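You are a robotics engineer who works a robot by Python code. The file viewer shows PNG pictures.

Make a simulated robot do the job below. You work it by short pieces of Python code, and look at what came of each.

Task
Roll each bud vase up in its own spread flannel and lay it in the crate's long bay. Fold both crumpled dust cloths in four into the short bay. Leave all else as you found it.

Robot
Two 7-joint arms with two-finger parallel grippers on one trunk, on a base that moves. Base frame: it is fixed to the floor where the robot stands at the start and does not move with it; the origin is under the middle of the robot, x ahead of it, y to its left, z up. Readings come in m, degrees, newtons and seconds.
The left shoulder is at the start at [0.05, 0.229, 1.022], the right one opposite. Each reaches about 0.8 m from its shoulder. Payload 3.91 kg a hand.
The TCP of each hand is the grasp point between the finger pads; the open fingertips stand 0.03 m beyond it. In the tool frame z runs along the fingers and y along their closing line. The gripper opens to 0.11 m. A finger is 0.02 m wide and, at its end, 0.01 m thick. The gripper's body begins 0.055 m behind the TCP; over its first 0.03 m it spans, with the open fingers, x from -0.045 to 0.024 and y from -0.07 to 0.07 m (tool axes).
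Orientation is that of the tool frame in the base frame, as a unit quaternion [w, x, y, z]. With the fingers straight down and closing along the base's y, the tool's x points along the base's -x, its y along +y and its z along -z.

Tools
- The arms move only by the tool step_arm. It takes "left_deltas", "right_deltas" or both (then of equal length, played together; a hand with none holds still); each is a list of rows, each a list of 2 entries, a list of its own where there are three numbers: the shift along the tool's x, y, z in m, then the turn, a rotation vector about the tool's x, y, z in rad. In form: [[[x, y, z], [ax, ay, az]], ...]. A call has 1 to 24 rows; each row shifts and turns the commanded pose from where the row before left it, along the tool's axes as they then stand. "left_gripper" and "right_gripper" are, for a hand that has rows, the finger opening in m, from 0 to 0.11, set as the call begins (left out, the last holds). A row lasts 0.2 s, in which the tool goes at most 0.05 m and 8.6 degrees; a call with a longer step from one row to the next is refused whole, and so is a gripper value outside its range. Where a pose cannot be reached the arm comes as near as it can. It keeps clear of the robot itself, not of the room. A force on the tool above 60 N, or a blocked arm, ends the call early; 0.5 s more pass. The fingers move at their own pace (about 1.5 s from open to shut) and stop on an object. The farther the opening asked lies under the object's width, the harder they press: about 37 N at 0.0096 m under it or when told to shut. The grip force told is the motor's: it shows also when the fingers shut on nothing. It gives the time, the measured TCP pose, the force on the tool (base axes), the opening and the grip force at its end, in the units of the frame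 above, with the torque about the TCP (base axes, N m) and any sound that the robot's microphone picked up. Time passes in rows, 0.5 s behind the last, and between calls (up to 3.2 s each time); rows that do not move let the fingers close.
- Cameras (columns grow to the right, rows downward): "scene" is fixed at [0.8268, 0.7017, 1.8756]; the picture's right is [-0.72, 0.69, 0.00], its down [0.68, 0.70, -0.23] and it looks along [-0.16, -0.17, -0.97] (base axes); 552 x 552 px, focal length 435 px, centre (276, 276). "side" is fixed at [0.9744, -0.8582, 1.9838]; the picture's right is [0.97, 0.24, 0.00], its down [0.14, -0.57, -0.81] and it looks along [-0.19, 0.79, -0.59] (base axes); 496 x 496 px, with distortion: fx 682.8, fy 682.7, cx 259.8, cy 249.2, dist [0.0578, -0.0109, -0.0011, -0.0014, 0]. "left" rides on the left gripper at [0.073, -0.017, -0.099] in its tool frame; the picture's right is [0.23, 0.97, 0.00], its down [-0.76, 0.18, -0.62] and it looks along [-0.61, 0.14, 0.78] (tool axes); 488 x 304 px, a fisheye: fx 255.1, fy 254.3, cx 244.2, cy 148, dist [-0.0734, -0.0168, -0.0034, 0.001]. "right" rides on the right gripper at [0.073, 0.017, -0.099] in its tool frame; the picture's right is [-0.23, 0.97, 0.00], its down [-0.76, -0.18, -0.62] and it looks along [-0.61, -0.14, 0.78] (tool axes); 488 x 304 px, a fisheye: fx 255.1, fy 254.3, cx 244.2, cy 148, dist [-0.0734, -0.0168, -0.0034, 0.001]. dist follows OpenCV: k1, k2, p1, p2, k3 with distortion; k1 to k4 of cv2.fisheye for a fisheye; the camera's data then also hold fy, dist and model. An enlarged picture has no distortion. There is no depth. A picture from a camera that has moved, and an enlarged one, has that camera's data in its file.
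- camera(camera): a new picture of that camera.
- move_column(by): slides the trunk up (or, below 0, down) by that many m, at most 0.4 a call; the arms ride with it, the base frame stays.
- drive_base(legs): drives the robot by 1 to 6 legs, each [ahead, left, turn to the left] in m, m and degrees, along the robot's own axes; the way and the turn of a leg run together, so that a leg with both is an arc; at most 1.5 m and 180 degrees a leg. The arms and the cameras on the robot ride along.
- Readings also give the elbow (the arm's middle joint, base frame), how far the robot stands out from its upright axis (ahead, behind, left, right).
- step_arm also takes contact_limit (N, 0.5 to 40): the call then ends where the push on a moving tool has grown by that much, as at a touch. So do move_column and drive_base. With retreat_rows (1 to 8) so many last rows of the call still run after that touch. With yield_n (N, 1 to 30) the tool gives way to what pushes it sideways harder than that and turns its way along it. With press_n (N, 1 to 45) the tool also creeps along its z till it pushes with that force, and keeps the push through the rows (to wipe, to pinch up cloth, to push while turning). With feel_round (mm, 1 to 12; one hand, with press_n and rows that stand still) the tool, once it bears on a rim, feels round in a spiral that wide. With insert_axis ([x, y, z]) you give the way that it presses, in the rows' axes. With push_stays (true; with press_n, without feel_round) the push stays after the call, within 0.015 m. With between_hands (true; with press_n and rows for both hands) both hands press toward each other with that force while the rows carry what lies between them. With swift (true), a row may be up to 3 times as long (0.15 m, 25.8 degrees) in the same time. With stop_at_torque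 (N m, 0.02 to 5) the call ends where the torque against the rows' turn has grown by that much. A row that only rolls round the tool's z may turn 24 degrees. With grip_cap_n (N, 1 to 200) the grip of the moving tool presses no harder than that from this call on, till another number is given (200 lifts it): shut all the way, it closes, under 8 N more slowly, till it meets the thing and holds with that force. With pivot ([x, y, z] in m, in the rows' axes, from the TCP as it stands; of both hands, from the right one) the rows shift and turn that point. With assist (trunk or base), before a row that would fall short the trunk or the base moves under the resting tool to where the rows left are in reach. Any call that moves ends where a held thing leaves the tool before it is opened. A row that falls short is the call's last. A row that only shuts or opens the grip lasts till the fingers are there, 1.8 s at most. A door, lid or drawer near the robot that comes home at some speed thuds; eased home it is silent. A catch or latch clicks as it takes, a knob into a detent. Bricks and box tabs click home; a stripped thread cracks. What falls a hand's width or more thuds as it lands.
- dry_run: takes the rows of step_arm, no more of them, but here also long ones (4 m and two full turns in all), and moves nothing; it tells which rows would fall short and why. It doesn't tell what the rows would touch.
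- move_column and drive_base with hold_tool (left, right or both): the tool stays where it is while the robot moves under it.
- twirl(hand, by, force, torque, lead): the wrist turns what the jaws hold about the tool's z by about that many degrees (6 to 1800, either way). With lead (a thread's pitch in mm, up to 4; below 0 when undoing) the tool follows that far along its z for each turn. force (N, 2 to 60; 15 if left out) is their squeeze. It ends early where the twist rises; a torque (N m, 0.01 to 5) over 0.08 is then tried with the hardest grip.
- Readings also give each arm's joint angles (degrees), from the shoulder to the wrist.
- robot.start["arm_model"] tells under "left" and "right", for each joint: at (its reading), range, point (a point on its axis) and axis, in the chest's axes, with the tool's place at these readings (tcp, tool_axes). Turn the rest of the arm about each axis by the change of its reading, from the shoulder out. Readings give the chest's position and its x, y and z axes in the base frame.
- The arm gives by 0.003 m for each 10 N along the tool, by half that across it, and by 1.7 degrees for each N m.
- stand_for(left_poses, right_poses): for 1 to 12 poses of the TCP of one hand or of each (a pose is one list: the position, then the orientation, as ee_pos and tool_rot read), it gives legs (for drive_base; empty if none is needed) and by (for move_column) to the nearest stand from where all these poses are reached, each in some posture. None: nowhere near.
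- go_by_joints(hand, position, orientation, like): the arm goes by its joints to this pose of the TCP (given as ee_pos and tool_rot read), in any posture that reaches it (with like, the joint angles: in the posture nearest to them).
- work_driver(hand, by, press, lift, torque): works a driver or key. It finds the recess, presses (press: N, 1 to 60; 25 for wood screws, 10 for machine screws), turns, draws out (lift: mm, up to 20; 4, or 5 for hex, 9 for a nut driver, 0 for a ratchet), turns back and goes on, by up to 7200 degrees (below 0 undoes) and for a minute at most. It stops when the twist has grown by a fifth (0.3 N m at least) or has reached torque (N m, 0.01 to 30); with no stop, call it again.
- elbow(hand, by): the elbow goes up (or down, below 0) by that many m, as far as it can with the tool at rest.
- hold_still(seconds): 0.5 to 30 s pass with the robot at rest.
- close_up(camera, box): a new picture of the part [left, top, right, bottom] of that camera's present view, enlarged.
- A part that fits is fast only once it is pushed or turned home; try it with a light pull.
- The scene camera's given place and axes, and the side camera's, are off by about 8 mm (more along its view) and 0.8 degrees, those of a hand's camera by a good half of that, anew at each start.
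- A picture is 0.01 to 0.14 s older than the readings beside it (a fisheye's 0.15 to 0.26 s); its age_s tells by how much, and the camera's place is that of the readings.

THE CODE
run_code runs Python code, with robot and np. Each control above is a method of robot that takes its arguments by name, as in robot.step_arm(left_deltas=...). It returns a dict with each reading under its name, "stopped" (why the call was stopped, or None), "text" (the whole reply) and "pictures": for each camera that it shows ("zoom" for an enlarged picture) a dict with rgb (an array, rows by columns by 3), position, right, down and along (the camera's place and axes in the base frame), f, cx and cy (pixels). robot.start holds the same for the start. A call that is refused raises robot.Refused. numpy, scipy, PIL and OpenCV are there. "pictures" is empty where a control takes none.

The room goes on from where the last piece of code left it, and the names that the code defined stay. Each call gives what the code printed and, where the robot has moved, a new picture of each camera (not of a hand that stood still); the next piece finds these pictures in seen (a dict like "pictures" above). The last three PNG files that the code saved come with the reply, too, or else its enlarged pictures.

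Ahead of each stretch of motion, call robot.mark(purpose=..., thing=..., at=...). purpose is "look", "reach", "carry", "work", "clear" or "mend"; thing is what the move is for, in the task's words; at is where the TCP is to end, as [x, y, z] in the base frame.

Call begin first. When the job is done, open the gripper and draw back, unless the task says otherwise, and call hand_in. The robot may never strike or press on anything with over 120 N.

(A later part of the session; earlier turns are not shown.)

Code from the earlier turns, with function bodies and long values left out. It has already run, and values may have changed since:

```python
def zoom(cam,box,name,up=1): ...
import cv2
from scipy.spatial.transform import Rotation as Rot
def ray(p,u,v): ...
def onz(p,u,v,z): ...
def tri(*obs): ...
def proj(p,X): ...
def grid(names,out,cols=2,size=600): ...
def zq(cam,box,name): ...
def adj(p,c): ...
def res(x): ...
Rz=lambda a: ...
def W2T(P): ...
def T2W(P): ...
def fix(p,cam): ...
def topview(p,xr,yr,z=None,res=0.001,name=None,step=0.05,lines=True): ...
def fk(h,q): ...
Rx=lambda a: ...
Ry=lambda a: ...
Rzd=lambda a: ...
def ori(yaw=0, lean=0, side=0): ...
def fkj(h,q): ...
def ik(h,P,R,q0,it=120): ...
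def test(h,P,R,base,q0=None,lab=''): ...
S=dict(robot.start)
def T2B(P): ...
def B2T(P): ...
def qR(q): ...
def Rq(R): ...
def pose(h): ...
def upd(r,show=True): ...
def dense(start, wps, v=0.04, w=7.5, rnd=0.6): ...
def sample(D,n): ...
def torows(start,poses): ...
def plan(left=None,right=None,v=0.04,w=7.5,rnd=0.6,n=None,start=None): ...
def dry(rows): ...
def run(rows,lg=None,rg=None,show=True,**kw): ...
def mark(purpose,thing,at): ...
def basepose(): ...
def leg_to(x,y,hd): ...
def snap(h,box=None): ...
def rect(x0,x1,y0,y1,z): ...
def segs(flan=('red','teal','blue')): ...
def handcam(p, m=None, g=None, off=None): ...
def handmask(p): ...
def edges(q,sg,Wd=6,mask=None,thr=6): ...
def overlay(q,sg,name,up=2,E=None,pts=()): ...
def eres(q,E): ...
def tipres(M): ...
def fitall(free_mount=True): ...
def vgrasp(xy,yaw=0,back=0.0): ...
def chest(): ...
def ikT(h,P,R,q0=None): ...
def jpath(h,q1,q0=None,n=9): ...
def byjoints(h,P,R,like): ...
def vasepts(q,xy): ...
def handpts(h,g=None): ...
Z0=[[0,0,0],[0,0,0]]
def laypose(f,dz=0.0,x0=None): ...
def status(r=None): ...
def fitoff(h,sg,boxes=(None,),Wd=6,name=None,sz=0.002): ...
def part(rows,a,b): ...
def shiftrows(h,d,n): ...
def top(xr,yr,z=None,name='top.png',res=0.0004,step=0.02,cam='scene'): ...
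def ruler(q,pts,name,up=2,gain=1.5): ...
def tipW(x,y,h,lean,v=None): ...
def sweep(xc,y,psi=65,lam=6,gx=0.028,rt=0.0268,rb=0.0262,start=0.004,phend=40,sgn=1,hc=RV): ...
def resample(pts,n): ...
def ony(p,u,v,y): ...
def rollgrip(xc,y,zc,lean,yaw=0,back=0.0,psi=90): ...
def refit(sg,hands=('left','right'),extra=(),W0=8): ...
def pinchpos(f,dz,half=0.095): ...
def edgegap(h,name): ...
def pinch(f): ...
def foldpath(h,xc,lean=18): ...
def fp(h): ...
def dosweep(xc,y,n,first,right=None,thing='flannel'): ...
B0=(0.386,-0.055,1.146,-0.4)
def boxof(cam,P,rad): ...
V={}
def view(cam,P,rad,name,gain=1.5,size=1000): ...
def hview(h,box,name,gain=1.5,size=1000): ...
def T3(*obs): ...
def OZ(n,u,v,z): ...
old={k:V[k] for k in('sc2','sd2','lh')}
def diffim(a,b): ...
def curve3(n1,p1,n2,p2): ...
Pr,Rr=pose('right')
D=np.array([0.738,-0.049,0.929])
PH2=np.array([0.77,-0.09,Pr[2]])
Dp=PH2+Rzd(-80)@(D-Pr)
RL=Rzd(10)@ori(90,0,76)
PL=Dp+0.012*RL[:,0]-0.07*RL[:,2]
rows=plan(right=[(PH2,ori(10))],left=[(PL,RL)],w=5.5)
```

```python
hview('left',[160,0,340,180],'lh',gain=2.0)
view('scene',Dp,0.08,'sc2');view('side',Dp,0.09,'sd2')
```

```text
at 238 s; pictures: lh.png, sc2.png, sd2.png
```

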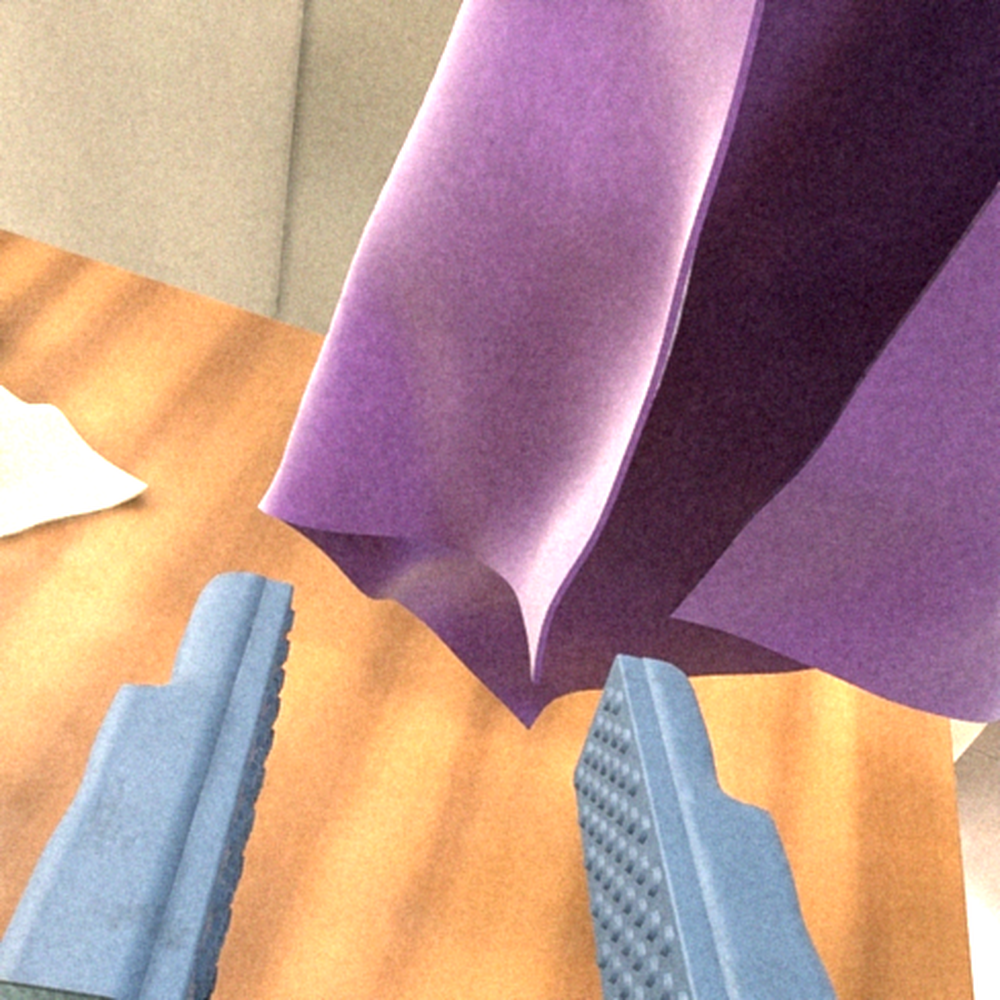

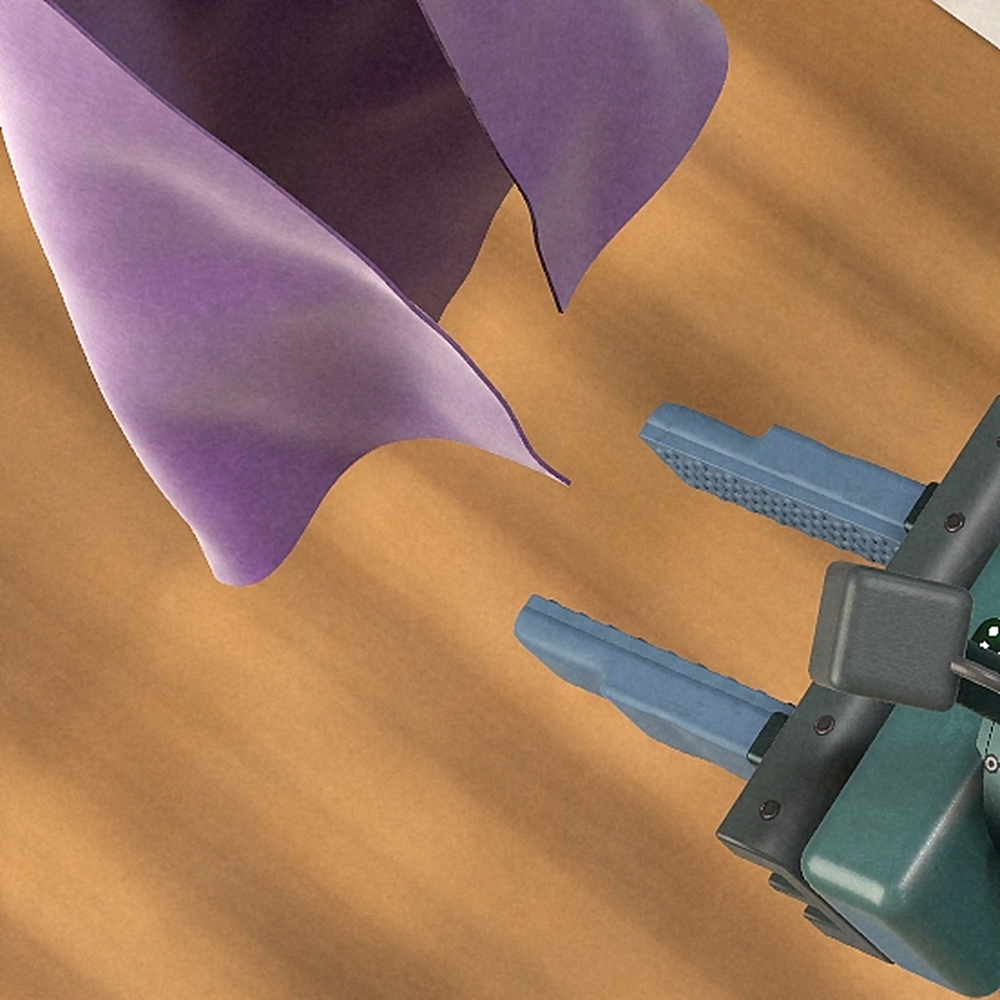

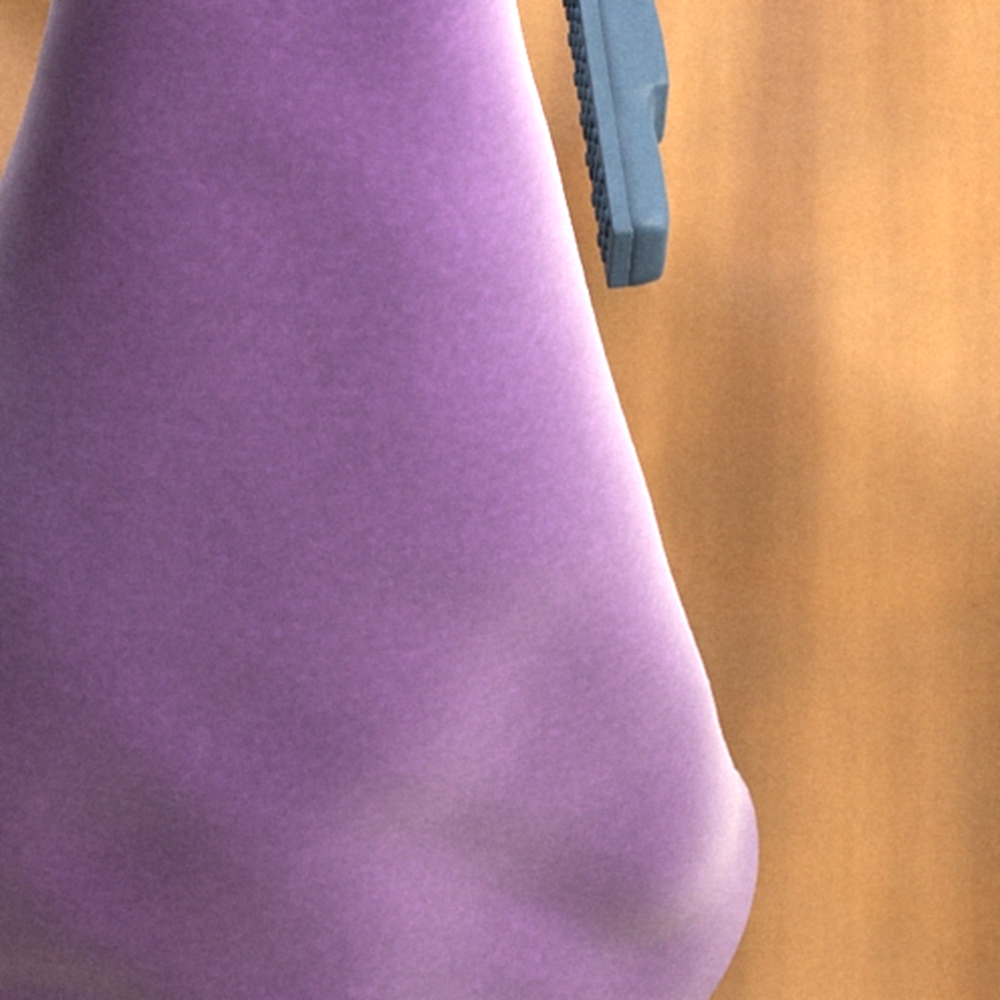

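```python
hview('right',[220,10,400,190],'rh',gain=2.0)
D=T3(('sc2',570,484),('lh',538,682))
Pl,Rl=pose('left')
print('in tool',Rl.T@(D-Pl))
f1=T3(('sc2',535,595),('lh',293,585));print(Rl.T@(f1-Pl))
f2=T3(('sc2',640,432),('lh',620,655));print(Rl.T@(f2-Pl))
e2=curve3('sc2',[(570,484),(535,452),(505,405),(450,338),(380,275),(300,208)],'lh',[(538,682),(548,610),(590,545),(630,450),(665,355),(690,260),(725,140),(760,0)])
print(np.round((e2-Pl)@Rl,3))
```

```text
[ 0.7947 -0.0074  0.9367] [0.0023, 0.0023]
in tool [-0.0083  0.0114  0.054 ]
[0.8245 0.0224 0.9669] [0.0002, 0.0002]
[ 0.015  -0.0233  0.0232]
[0.7843 0.0147 0.966 ] [0.0014, 0.0014]
[0.0145 0.0176 0.0241]
[ 0.795 -0.007  0.937] [0.0023, 0.0023]
[ 0.792 -0.031  0.915] [0.0011, 0.0011]
[ 0.793 -0.026  0.944] [0.0, 0.0]
[ 0.79  -0.036  0.961] [0.0, 0.0]
[ 0.789 -0.054  0.967] [0.0, 0.0]
[ 0.791 -0.064  0.988] [0.0, 0.0]
[[-0.008  0.011  0.054]
 [-0.023  0.018  0.082]
 [ 0.003  0.017  0.07 ]
 [ 0.022  0.02   0.075]
 [ 0.032  0.024  0.09 ]
 [ 0.055  0.024  0.095]]
at 241 s; pictures: rh.png
```

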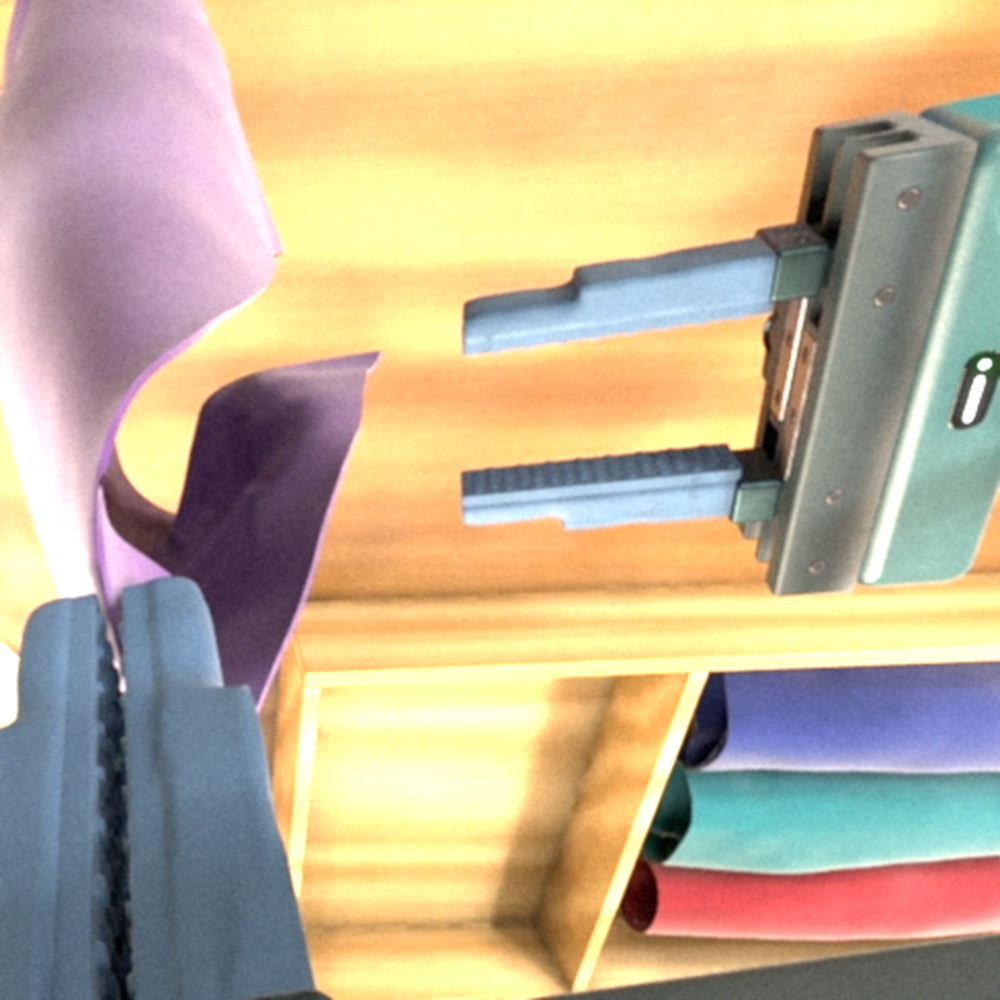

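```python
hview('left',[190,30,320,160],'lh',gain=1.8)
view('scene',[0.80,0.0,0.94],0.06,'sc2');hview('right',[250,30,360,140],'rh',gain=1.4)
```

```text
at 241 s; pictures: lh.png, sc2.png, rh.png
```

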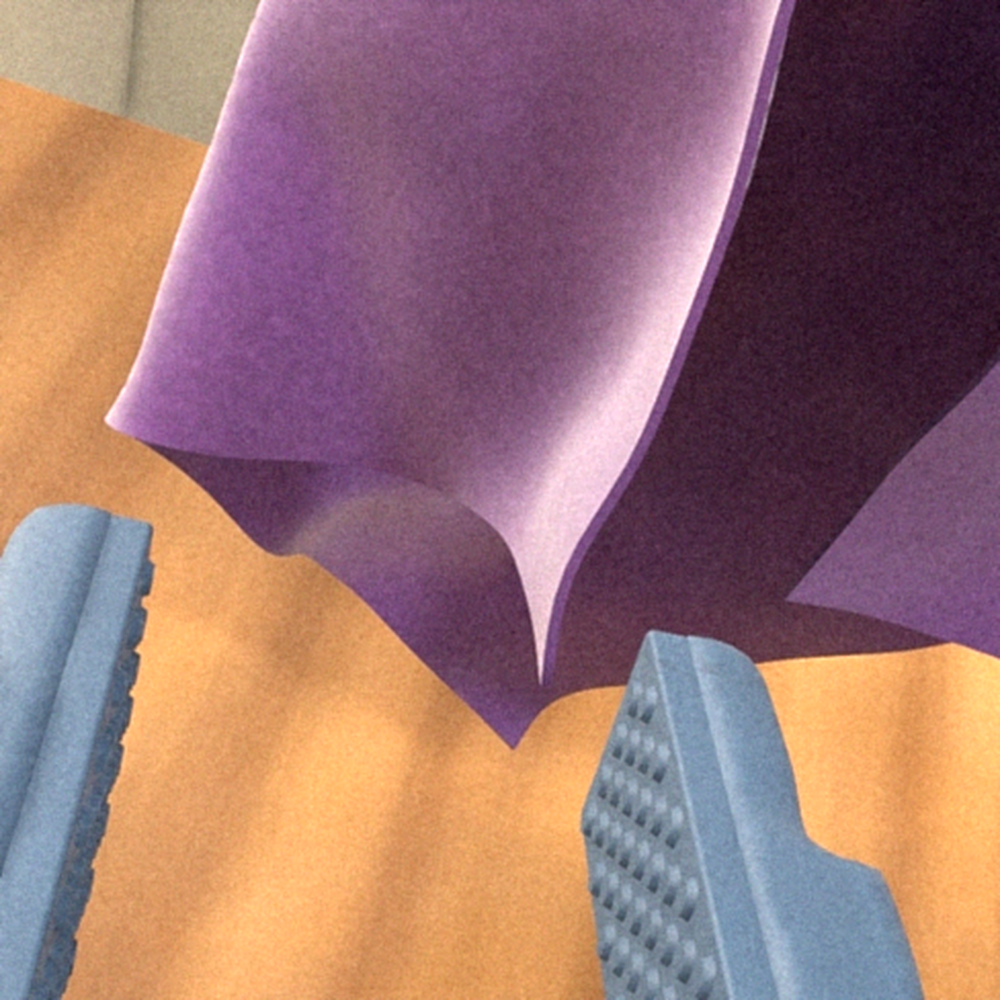

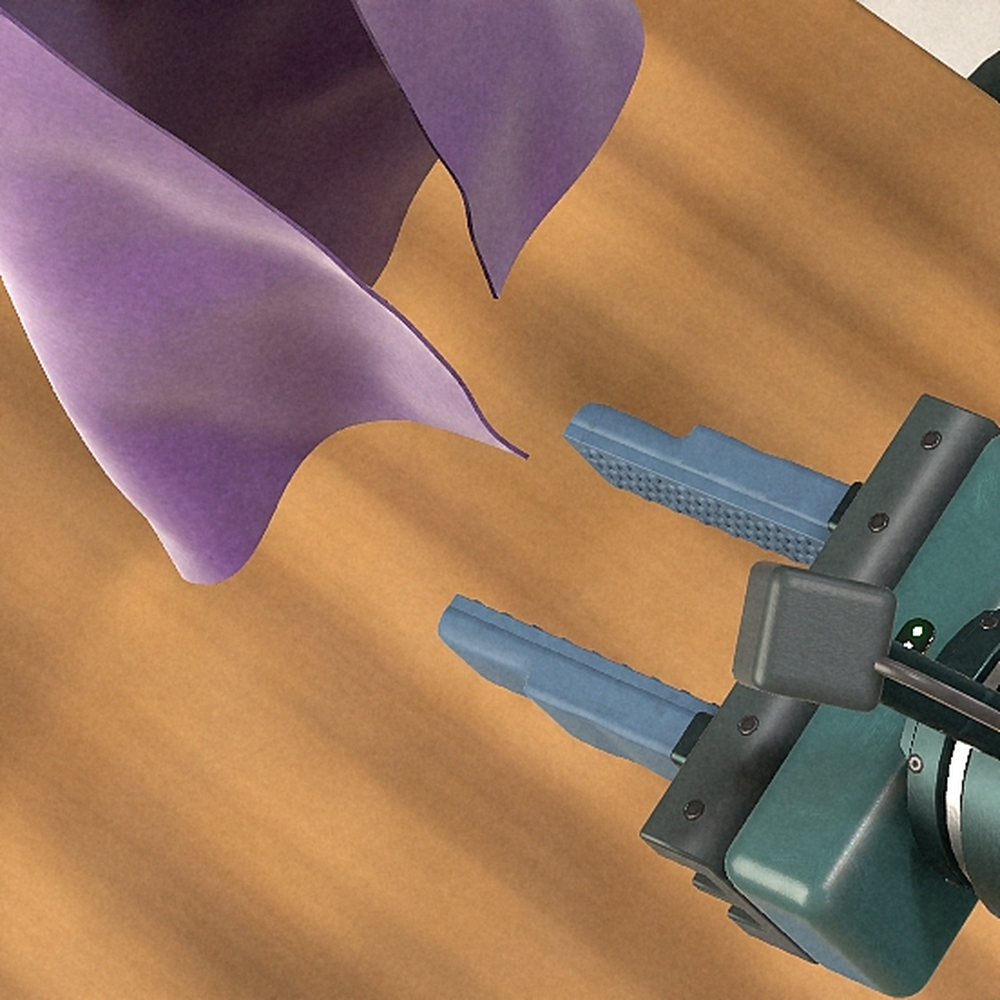

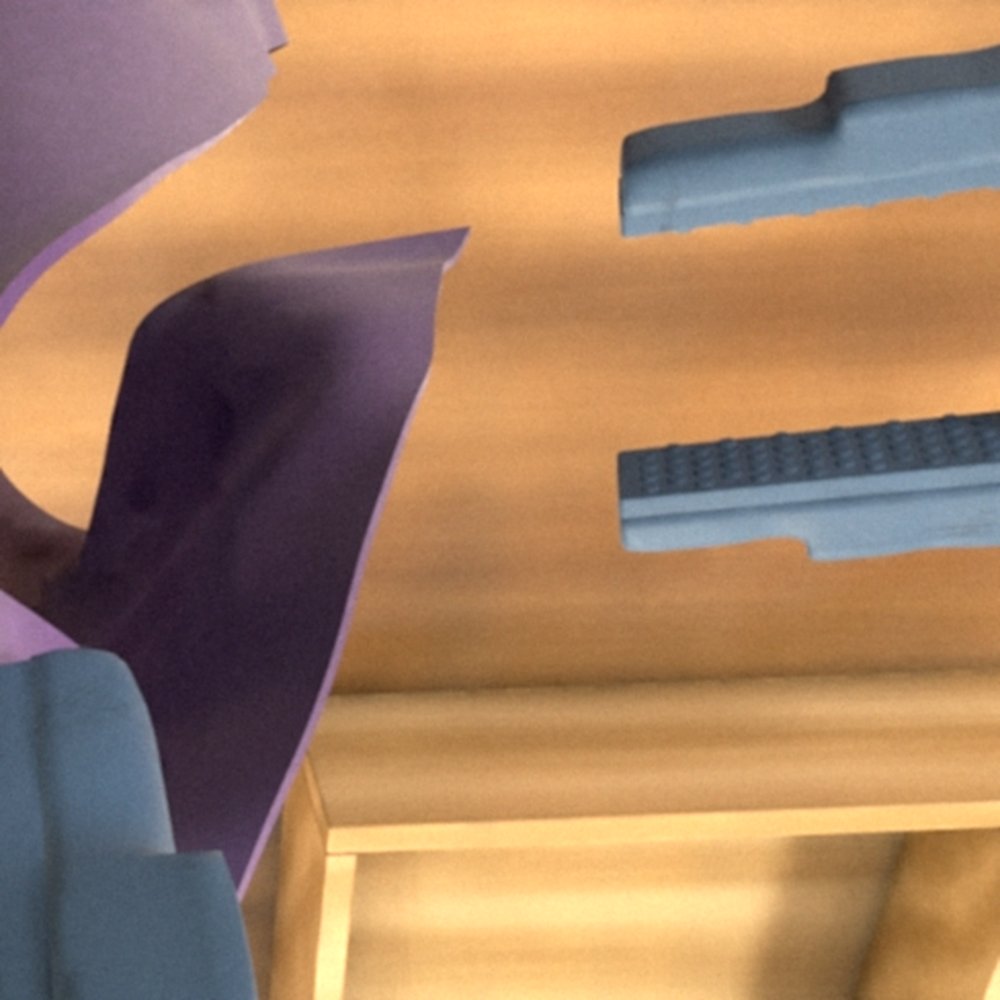

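```python
Pl,Rl=pose('left')
for combo in (('sc2','rh'),('lh','rh'),('sc2','lh'),('sc2','lh','rh')):
    o={'sc2':[(528,458),(457,594),(564,432)],'lh':[(542,685),(152,522),(652,630)],'rh':[(470,228),(619,498),(621,237)]}
    pts=[]
    for i in range(3):
        X,e=tri(*[(V[n],o[n][i][0]*V[n]['k'],o[n][i][1]*V[n]['k']) for n in combo]);pts.append((Rl.T@(W2T(X)-Pl),max(e)))
    off=(pts[1][0]+pts[2][0])/2-[0.01,0,0.03]
    print(combo,'D',np.round(pts[0][0],4),pts[0][1],'tip off',np.round(off,4),'D corr',np.round(pts[0][0]-off,4))
```

```text
('sc2', 'rh') D [-0.0152  0.0193  0.0566] 0.0003 tip off [-0.0049  0.0002  0.0035] D corr [-0.0104  0.0191  0.0531]
('lh', 'rh') D [-0.0118  0.0181  0.0573] 0.002 tip off [-0.0014 -0.001   0.0044] D corr [-0.0104  0.0191  0.0529]
('sc2', 'lh') D [-0.0042  0.015   0.0459] 0.0012 tip off [ 0.0048 -0.0028 -0.0061] D corr [-0.009   0.0178  0.052 ]
('sc2', 'lh', 'rh') D [-0.0126  0.0184  0.0565] 0.0029 tip off [-0.0022 -0.0006  0.0033] D corr [-0.0104  0.019   0.0532]
at 241 s; pictures: none, as the robot has not moved
```

```python
off=np.array([-0.0049,0.0002,0.0035])
e2=curve3('sc2',[(528,458),(495,432),(462,383),(420,332),(372,286),(300,230),(200,158)],'rh',[(470,228),(443,268),(433,360),(400,450),(362,580),(330,700),(240,900)])
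print(np.round((e2-Pl)@Rl-off,3))
e1=curve3('sc2',[(528,458),(470,436),(410,421),(360,424),(315,452)],'rh',[(470,228),(350,243),(230,268),(160,305),(130,345),(110,420),(90,520)])
print(np.round((e1-Pl)@Rl-off,3))
```

```text
[ 0.787 -0.009  0.929] [0.0003, 0.0003]
[ 0.788 -0.014  0.939] [0.0, 0.0]
[ 0.786 -0.018  0.953] [0.0, 0.0]
[ 0.785 -0.023  0.97 ] [0.0001, 0.0001]
[ 0.786 -0.027  0.988] [0.0, 0.0]
[ 0.788 -0.033  1.009] [0.0001, 0.0001]
[ 0.793 -0.042  1.035] [0.0, 0.0]
[[-0.01   0.019  0.053]
 [-0.     0.019  0.055]
 [ 0.015  0.022  0.056]
 [ 0.033  0.023  0.055]
 [ 0.051  0.023  0.055]
 [ 0.073  0.021  0.057]
 [ 0.101  0.018  0.06 ]]
[ 0.787 -0.009  0.929] [0.0003, 0.0003]
[ 0.79  -0.026  0.924] [0.0, 0.0]
[ 0.794 -0.043  0.918] [0.0, 0.0]
[ 0.801 -0.056  0.912] [0.0, 0.0]
[ 0.811 -0.064  0.905] [0.0, 0.0]
[[-0.01   0.019  0.053]
 [-0.011  0.019  0.071]
 [-0.013  0.018  0.089]
 [-0.016  0.013  0.104]
 [-0.02   0.004  0.115]]
at 241 s; pictures: none, as the robot has not moved
```

```python
Pg=Pl+Rl@np.array([0.002,0.020,0.047])
mark('reach','second corner of the purple dust cloth',Pg)
rows=plan(left=[(Pl+Rl@np.array([0.002,0.019,0.016]),Rl),(Pg,Rl)],v=0.012)
run(rows,lg=0.032)
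hview('left',[180,40,320,180],'lh0',gain=1.8)
run({'left':[Z0]*4},lg=0.0,grip_cap_n=25)
hview('left',[180,40,320,180],'lh',gain=1.8);hview('right',[230,20,360,150],'rh',gain=1.4)
```

```text
t=242.6 stopped=None
  l [ 0.7858 -0.0044  0.9476] z [ 0.17 -0.95 -0.24] x [ 0.04 -0.24  0.97] gap 0.0317 grip 0 F [-0.7  1.2 -0.7] q [ 47  57 -69 118 127 -24 112] elb [0.58 0.42 1.03]
  r [ 0.7698 -0.09    1.1616] z [-0. -0. -1.] x [-0.98 -0.18  0.  ] gap 0.0022 grip 23 F [ 0.6 -0.4  0. ] q [126  19 -95  96 125 -94  66] elb [ 0.68 -0.37  1.32]
t=244.8 stopped=None
  l [ 0.7859 -0.0043  0.948 ] z [ 0.17 -0.96 -0.24] x [ 0.04 -0.24  0.97] gap 0.0019 grip 22 F [-1.   1.4 -0.5] q [ 47  57 -69 118 127 -24 112] elb [0.58 0.42 1.03]
  r [ 0.7697 -0.09    1.1616] z [-0. -0. -1.] x [-0.98 -0.18  0.  ] gap 0.0022 grip 23 F [ 0.4 -0.4 -0.1] q [126  19 -95  96 125 -94  66] elb [ 0.68 -0.37  1.32]
at 245 s; pictures: scene, left, side, lh0.png, lh.png, rh.png
```

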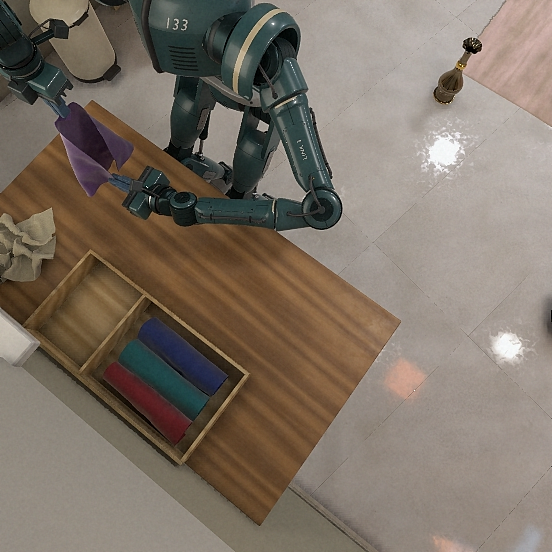

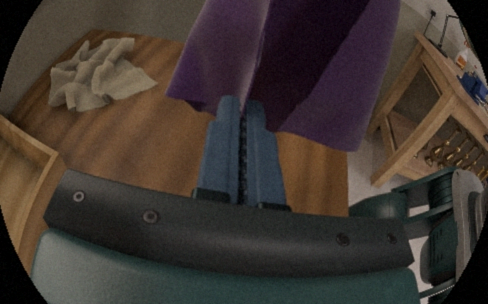

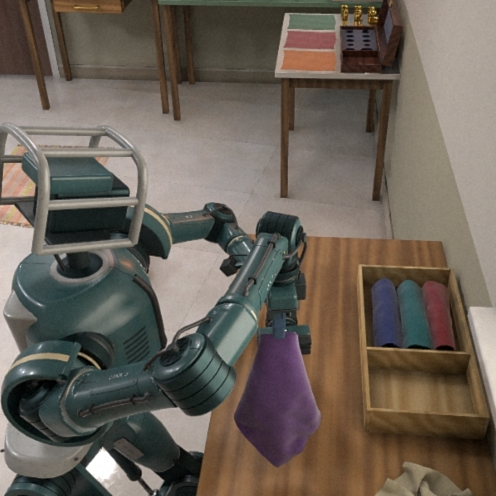

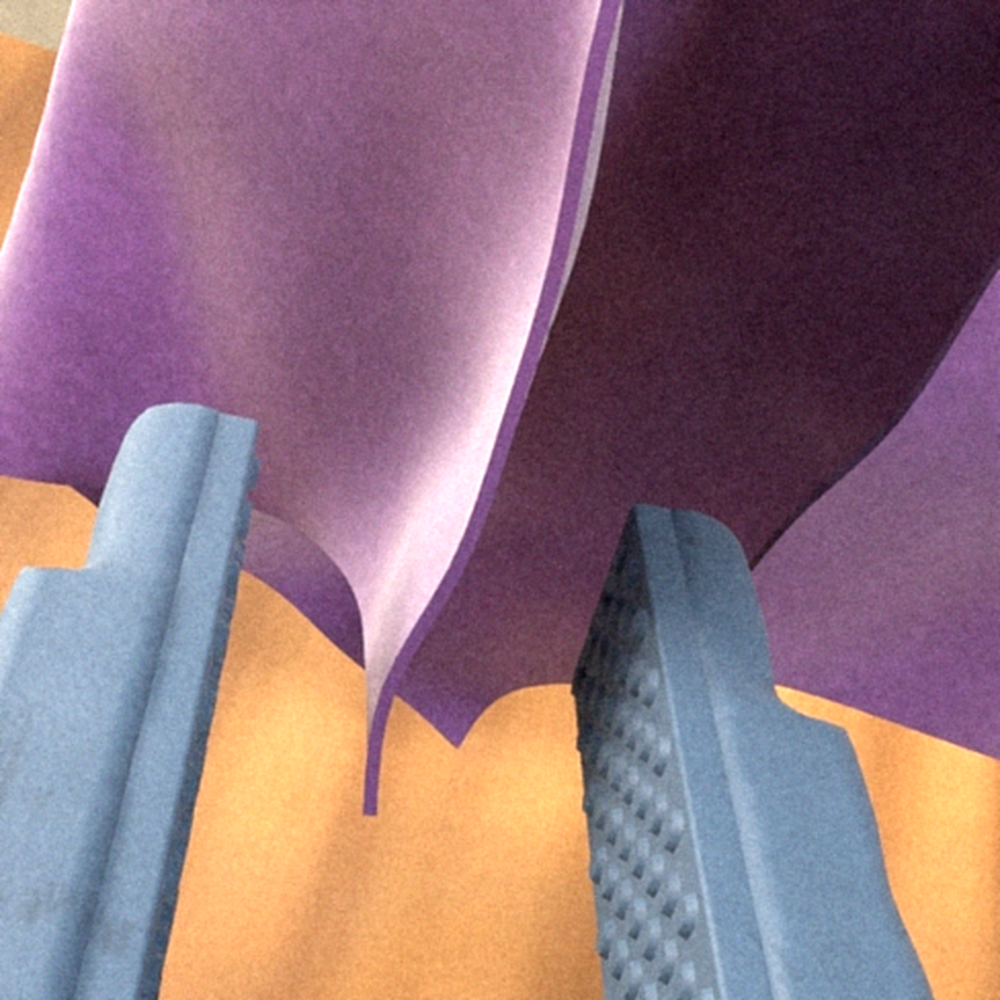

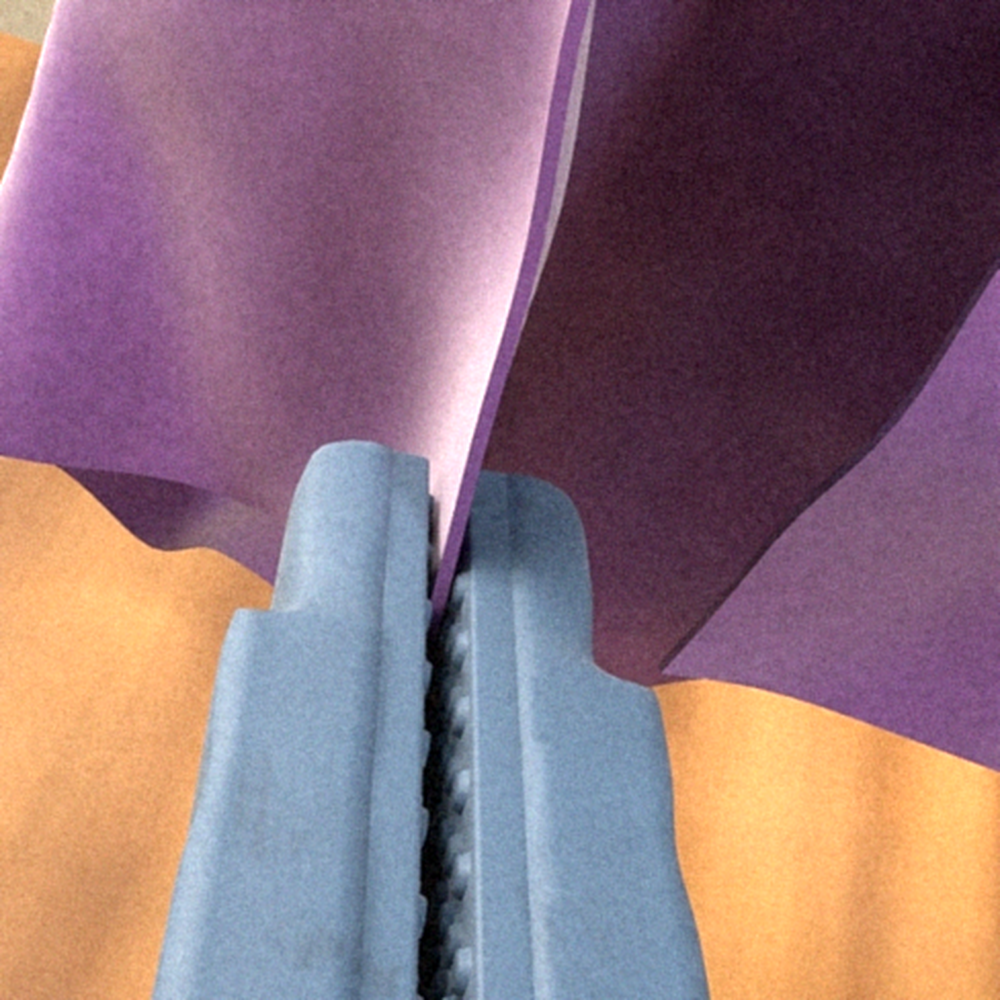

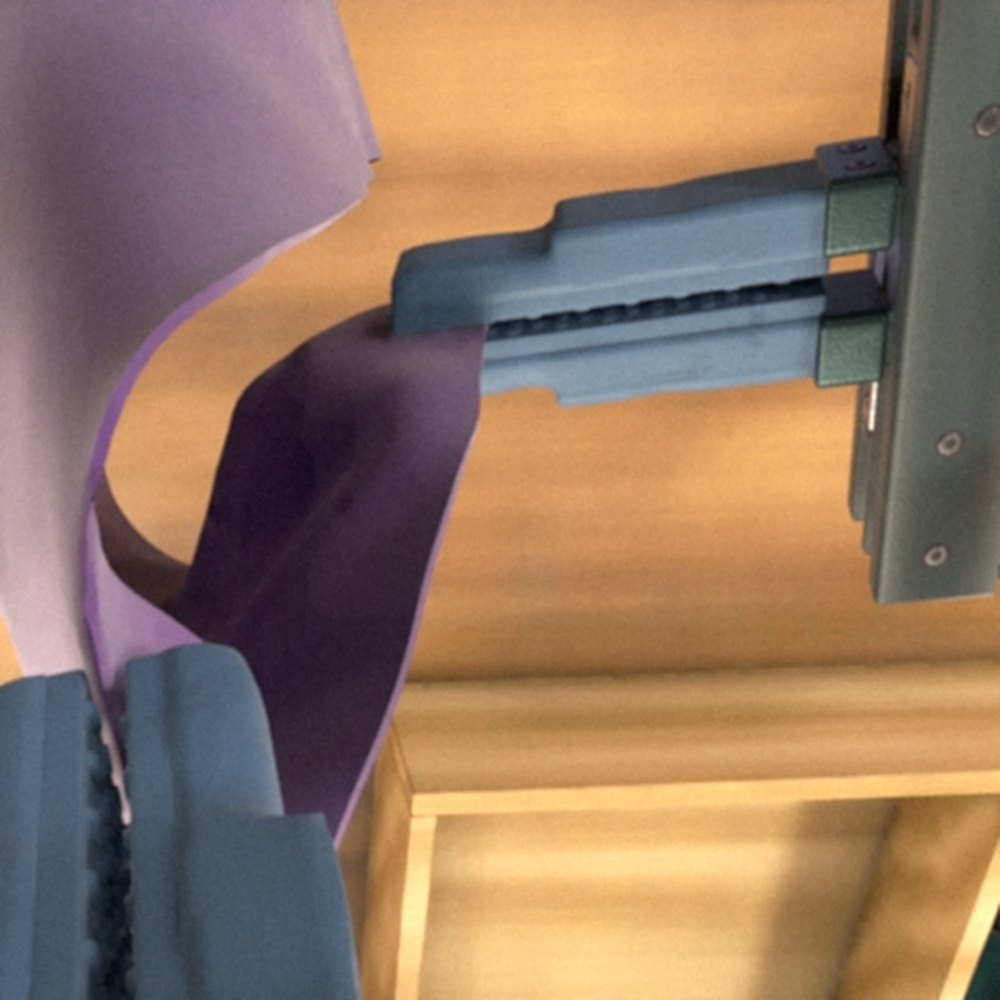

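```python
from scipy.spatial.transform import Slerp
def tip(h):
    P,R=pose(h);return P+0.03*R[:,2]
def fromtip(T,R): return (np.array(T,float)-0.03*R[:,2],R)
def slerp(R0_,R1_,s): return Slerp([0,1],Rot.from_matrix([R0_,R1_]))(s).as_matrix()
def ease(n,a=0.25):
    t=(np.arange(n)+0.5)/n;v=np.minimum(1,np.minimum(t,1-t)/a+0.15);return np.cumsum(v)/v.sum()
def swing(TL,TR,RL_,RR_,n,dip=0.0):
    l0,r0=tip('left'),tip('right');m0,m1=(l0+r0)/2,(np.array(TL)+np.array(TR))/2
    d0,d1=l0-r0,np.array(TL)-np.array(TR);n0,n1=np.linalg.norm(d0),np.linalg.norm(d1)
    ax=np.cross(d0,d1);an=np.arctan2(np.linalg.norm(ax),d0@d1);ax/=np.linalg.norm(ax)
    L,R_=[],[]
    for s in ease(n):
        s=min(s,1.0);d=Rot.from_rotvec(ax*an*s).apply(d0/n0)*(n0+(n1-n0)*s-dip*np.sin(np.pi*s));m=m0+(m1-m0)*s
        L.append(fromtip(m+d/2,slerp(pose('left')[1],RL_,s)));R_.append(fromtip(m-d/2,slerp(pose('right')[1],RR_,s)))
    return {'left':torows(pose('left'),L),'right':torows(pose('right'),R_)}
print(np.linalg.norm(tip('left')-tip('right')))
rows=swing([0.775,0.105,1.055],[0.775,-0.095,1.040],ori(90,0,0),ori(90,0,-30),18,dip=0.008)
dry(rows)
for ln in (-20,0,20,40):
  for x,z in ((0.775,1.055),(0.90,0.90),(0.78,0.79)):
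    test('left',*fromtip([x,0.105,z],ori(90,ln)),B0,S['left_joint angles'],'L %.2f %.2f %d'%(x,z,ln))
    test('right',*fromtip([x,-0.095,z],ori(90,ln,-30)),B0,S['right_joint angles'],'R')
```

```text
0.2003765917533054
rows 18
every row is in reach
L 0.78 1.05 -20        l err 0.000 margin  16 q [ 119.   37. -108.   97.  130.  -99.  147.] elbow [0.67 0.34 1.27]
R                      r err 0.000 margin  28 q [ 87.  36. -71. 100. 120. -87. -17.] elbow [ 0.7  -0.45  1.14]
L 0.90 0.90 -20        l err 0.000 margin  17 q [  91.   23. -100.   62.  108.  -98.  129.] elbow [0.73 0.28 1.15]
R                      r err 0.000 margin  28 q [ 74.  21. -73.  63. 107. -87. -45.] elbow [ 0.72 -0.38  1.07]
L 0.78 0.79 -20        l err 0.000 margin  26 q [ 75.  37. -97.  93.  94. -86. 146.] elbow [0.69 0.34 1.08]
R                      r err 0.000 margin  41 q [ 55.  33. -74.  92.  95. -74. -36.] elbow [ 0.66 -0.44  1.  ]
L 0.78 1.05 0          l err 0.000 margin  15 q [ 124.   44. -105.  114.  115.  -89.  157.] elbow [0.64 0.37 1.27]
R                      r err 0.000 margin  29 q [ 92.  41. -73. 115. 107. -77. -15.] elbow [ 0.68 -0.48  1.16]
L 0.90 0.90 0          l err 0.000 margin  29 q [ 89.  35. -93.  88.  89. -86. 143.] elbow [0.7  0.33 1.14]
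R                      r err 0.000 margin  42 q [ 71.  30. -72.  85.  92. -73. -41.] elbow [ 0.7  -0.43  1.06]
L 0.78 0.79 0          l err 0.000 margin  18 q [ 52.  42. -70. 112.  62. -93. 154.] elbow [0.63 0.37 1.  ]
R                      r err 0.000 margin  36 q [ 52.  39. -74. 108.  74. -63. -29.] elbow [ 0.63 -0.47  0.99]
L 0.78 1.05 20         l err 0.000 margin   2 q [120.  50. -97. 130.  96. -87. 170.] elbow [0.63 0.4  1.25]
R                      r err 0.000 margin  15 q [ 95.  46. -76. 129.  89. -69. -10.] elbow [ 0.66 -0.49  1.17]
L 0.90 0.90 20         l err 0.000 margin  21 q [ 63.  39. -64. 107.  55. -94. 149.] elbow [0.67 0.35 1.04]
R                      r err 0.000 margin  42 q [ 67.  37. -73. 102.  72. -61. -34.] elbow [ 0.67 -0.46  1.05]
L 0.78 0.79 20         l err 0.000 margin   9 q [   7.   18.  -25.  126.   10. -106.  122.] elbow [0.49 0.26 0.85]
R                      r err 0.000 margin  24 q [ 44.  43. -74. 120.  45. -56. -22.] elbow [ 0.6  -0.48  0.98]
L 0.78 1.05 40         l err 0.009 margin   0 q [  81.   47.  -59.  144.   64. -110.  172.] elbow [0.66 0.39 1.12]
R                      r err 0.000 margin   2 q [ 93.  48. -78. 142.  62. -68.  -1.] elbow [ 0.65 -0.5   1.16]
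L 0.90 0.90 40         l err 0.000 margin  15 q [  21.   10.  -20.  121.    3. -100.  113.] elbow [0.57 0.22 0.87]
R                      r err 0.000 margin  30 q [ 59.  41. -73. 114.  43. -53. -26.] elbow [ 0.65 -0.48  1.02]
L 0.78 0.79 40         l err 0.000 margin  12 q [-15.   6. -18. 132. -12. -79. 109.] elbow [0.38 0.2  0.84]
R                      r err 0.000 margin  19 q [ 33.  45. -74. 125.  11. -51. -15.] elbow [ 0.56 -0.49  0.95]
at 245 s; pictures: scene, side
```

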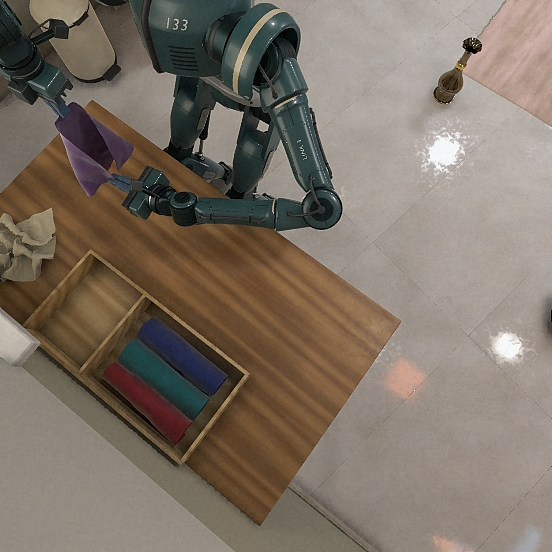

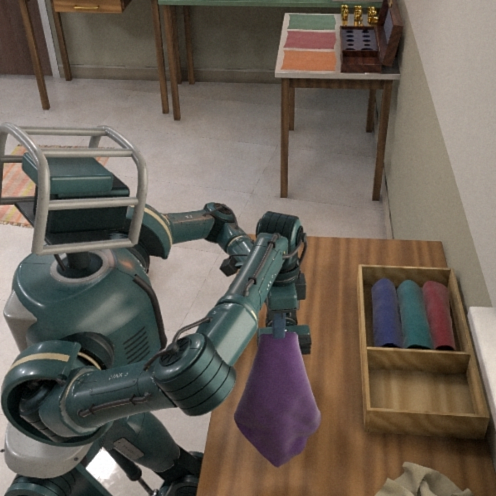

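```python
mark('work','purple dust cloth',fromtip([0.775,0.105,1.055],ori(90))[0])
run(rows)
view('scene',[0.775,0.0,0.93],0.18,'sc');view('side',[0.775,0.0,0.93],0.2,'sd');hview('left',[92,0,396,304],'lh')
```

```text
t=248.9 stopped=None
  l [0.7753 0.1046 1.086 ] z [ 0.  0. -1.] x [-0. -1. -0.] gap 0.0019 grip 22 F [ 0.1  0.3 -0.6] q [ 108   46  -86  114  108 -100  160] elb [0.66 0.38 1.22]
  r [ 0.7759 -0.1102  1.0664] z [ 0.01  0.5  -0.87] x [ 0.   -0.87 -0.5 ] gap 0.0022 grip 23 F [ 1.4  0.6 -0.2] q [100  42 -84 116 110 -69 -16] elb [ 0.67 -0.48  1.19]
at 250 s; pictures: scene, right, left, side, sc.png, sd.png, lh.png
```

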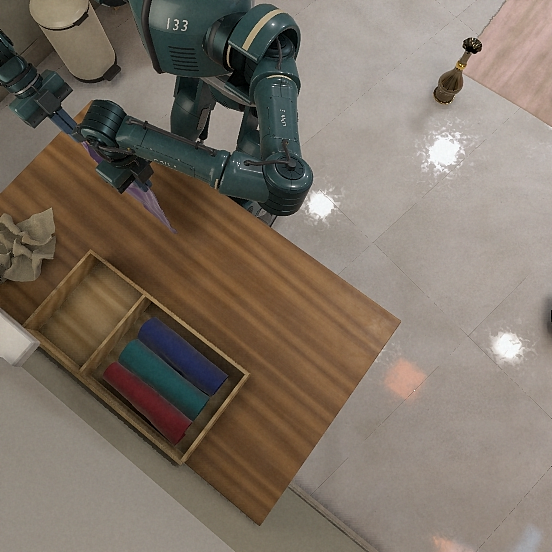

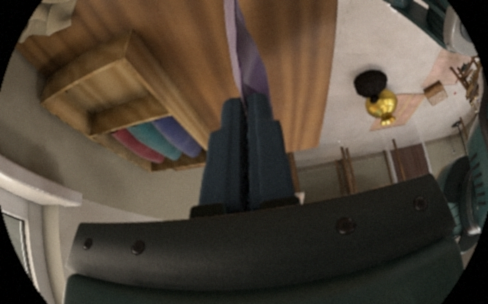

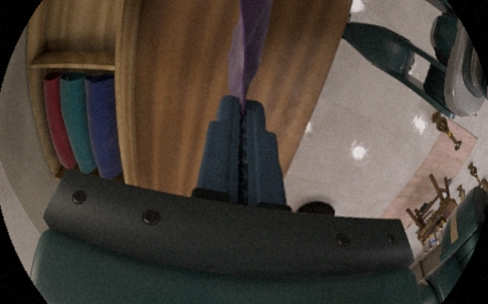

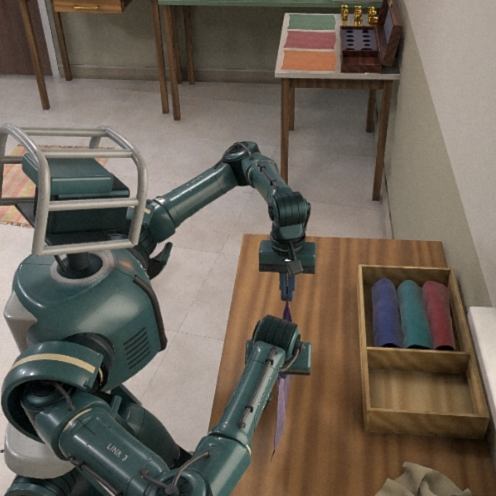

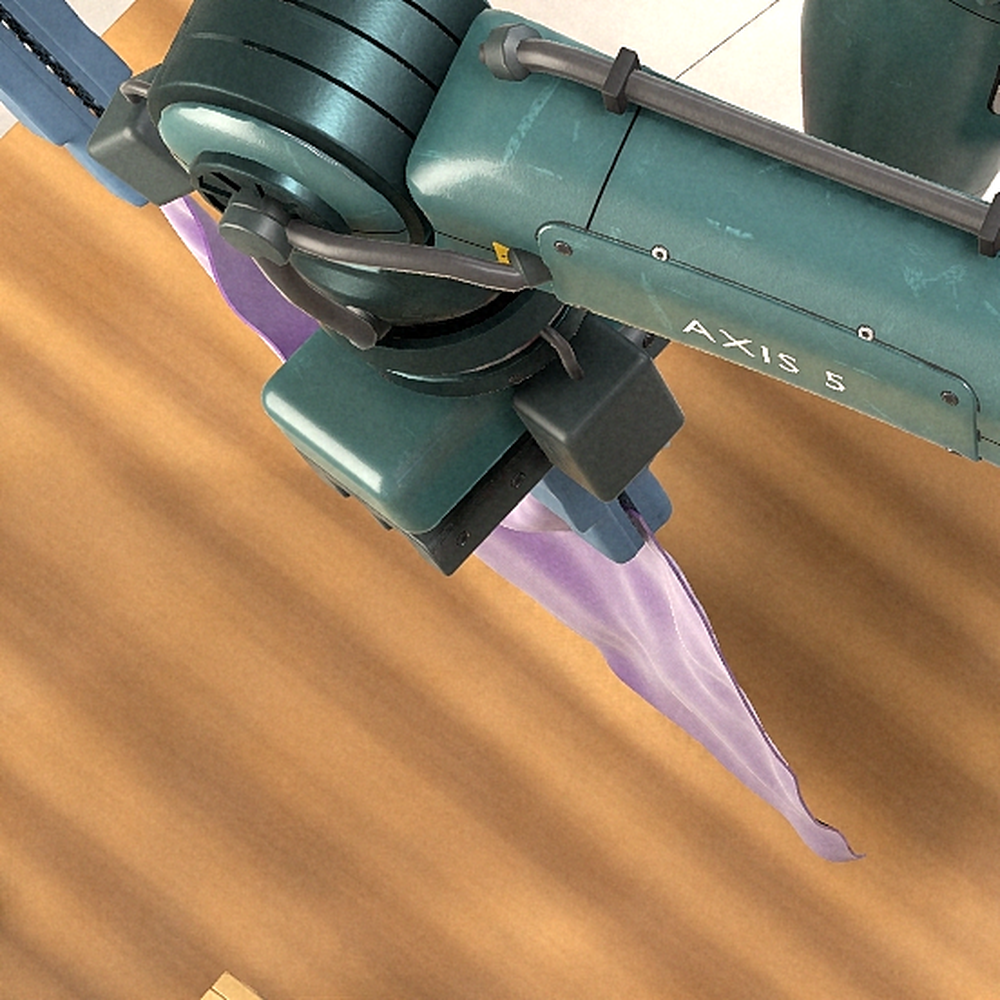

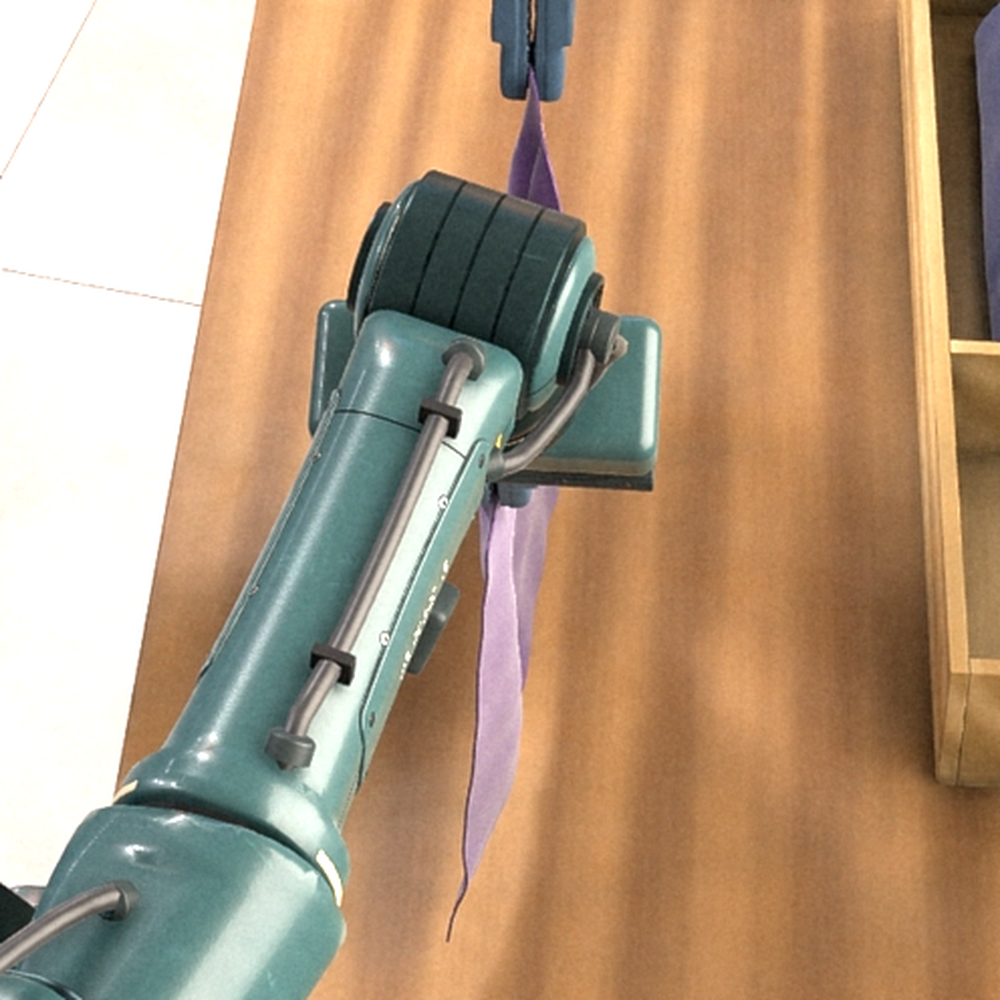

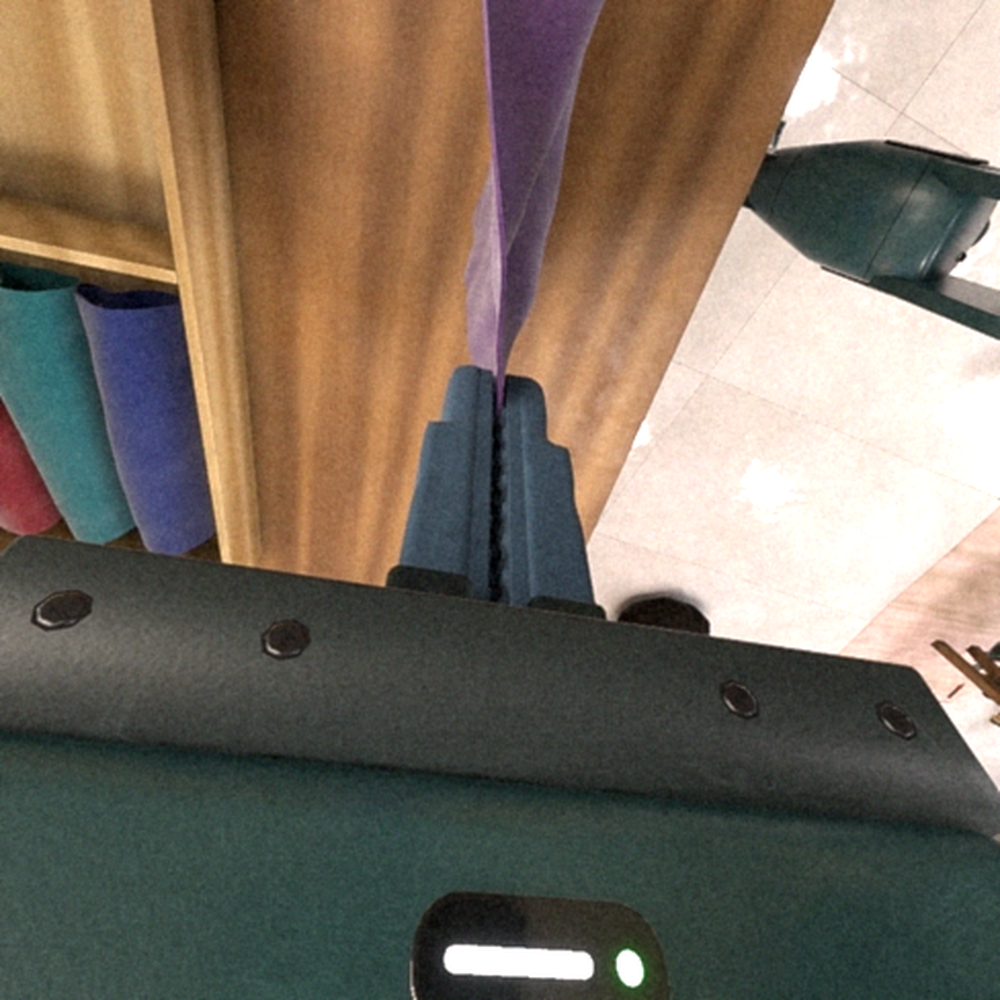

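```python
def OY(n,u,v,y):
    o,d=ray(V[n],u*V[n]['k'],v*V[n]['k']);o=W2T(o);d=W2T(T2W([o])[0]+d)-o;return o+d*(y-o[1])/d[1]
for y in (0.105,0.115,0.125):print(OY('sc',865,856,y))
for y in (-0.115,-0.125,-0.135):print(OY('sd',447,941,y))
print(tip('left'),tip('right'))
hview('right',[160,0,340,180],'rh');hview('left',[160,0,340,180],'lh')
```

```text
[0.774  0.105  0.7474]
[0.7773 0.115  0.7724]
[0.7805 0.125  0.7974]
[ 0.7601 -0.115   0.8083]
[ 0.7609 -0.125   0.8218]
[ 0.7617 -0.135   0.8352]
[0.7753 0.1046 1.056 ] [ 0.7761 -0.0954  1.0403]
at 250 s; pictures: rh.png, lh.png
```

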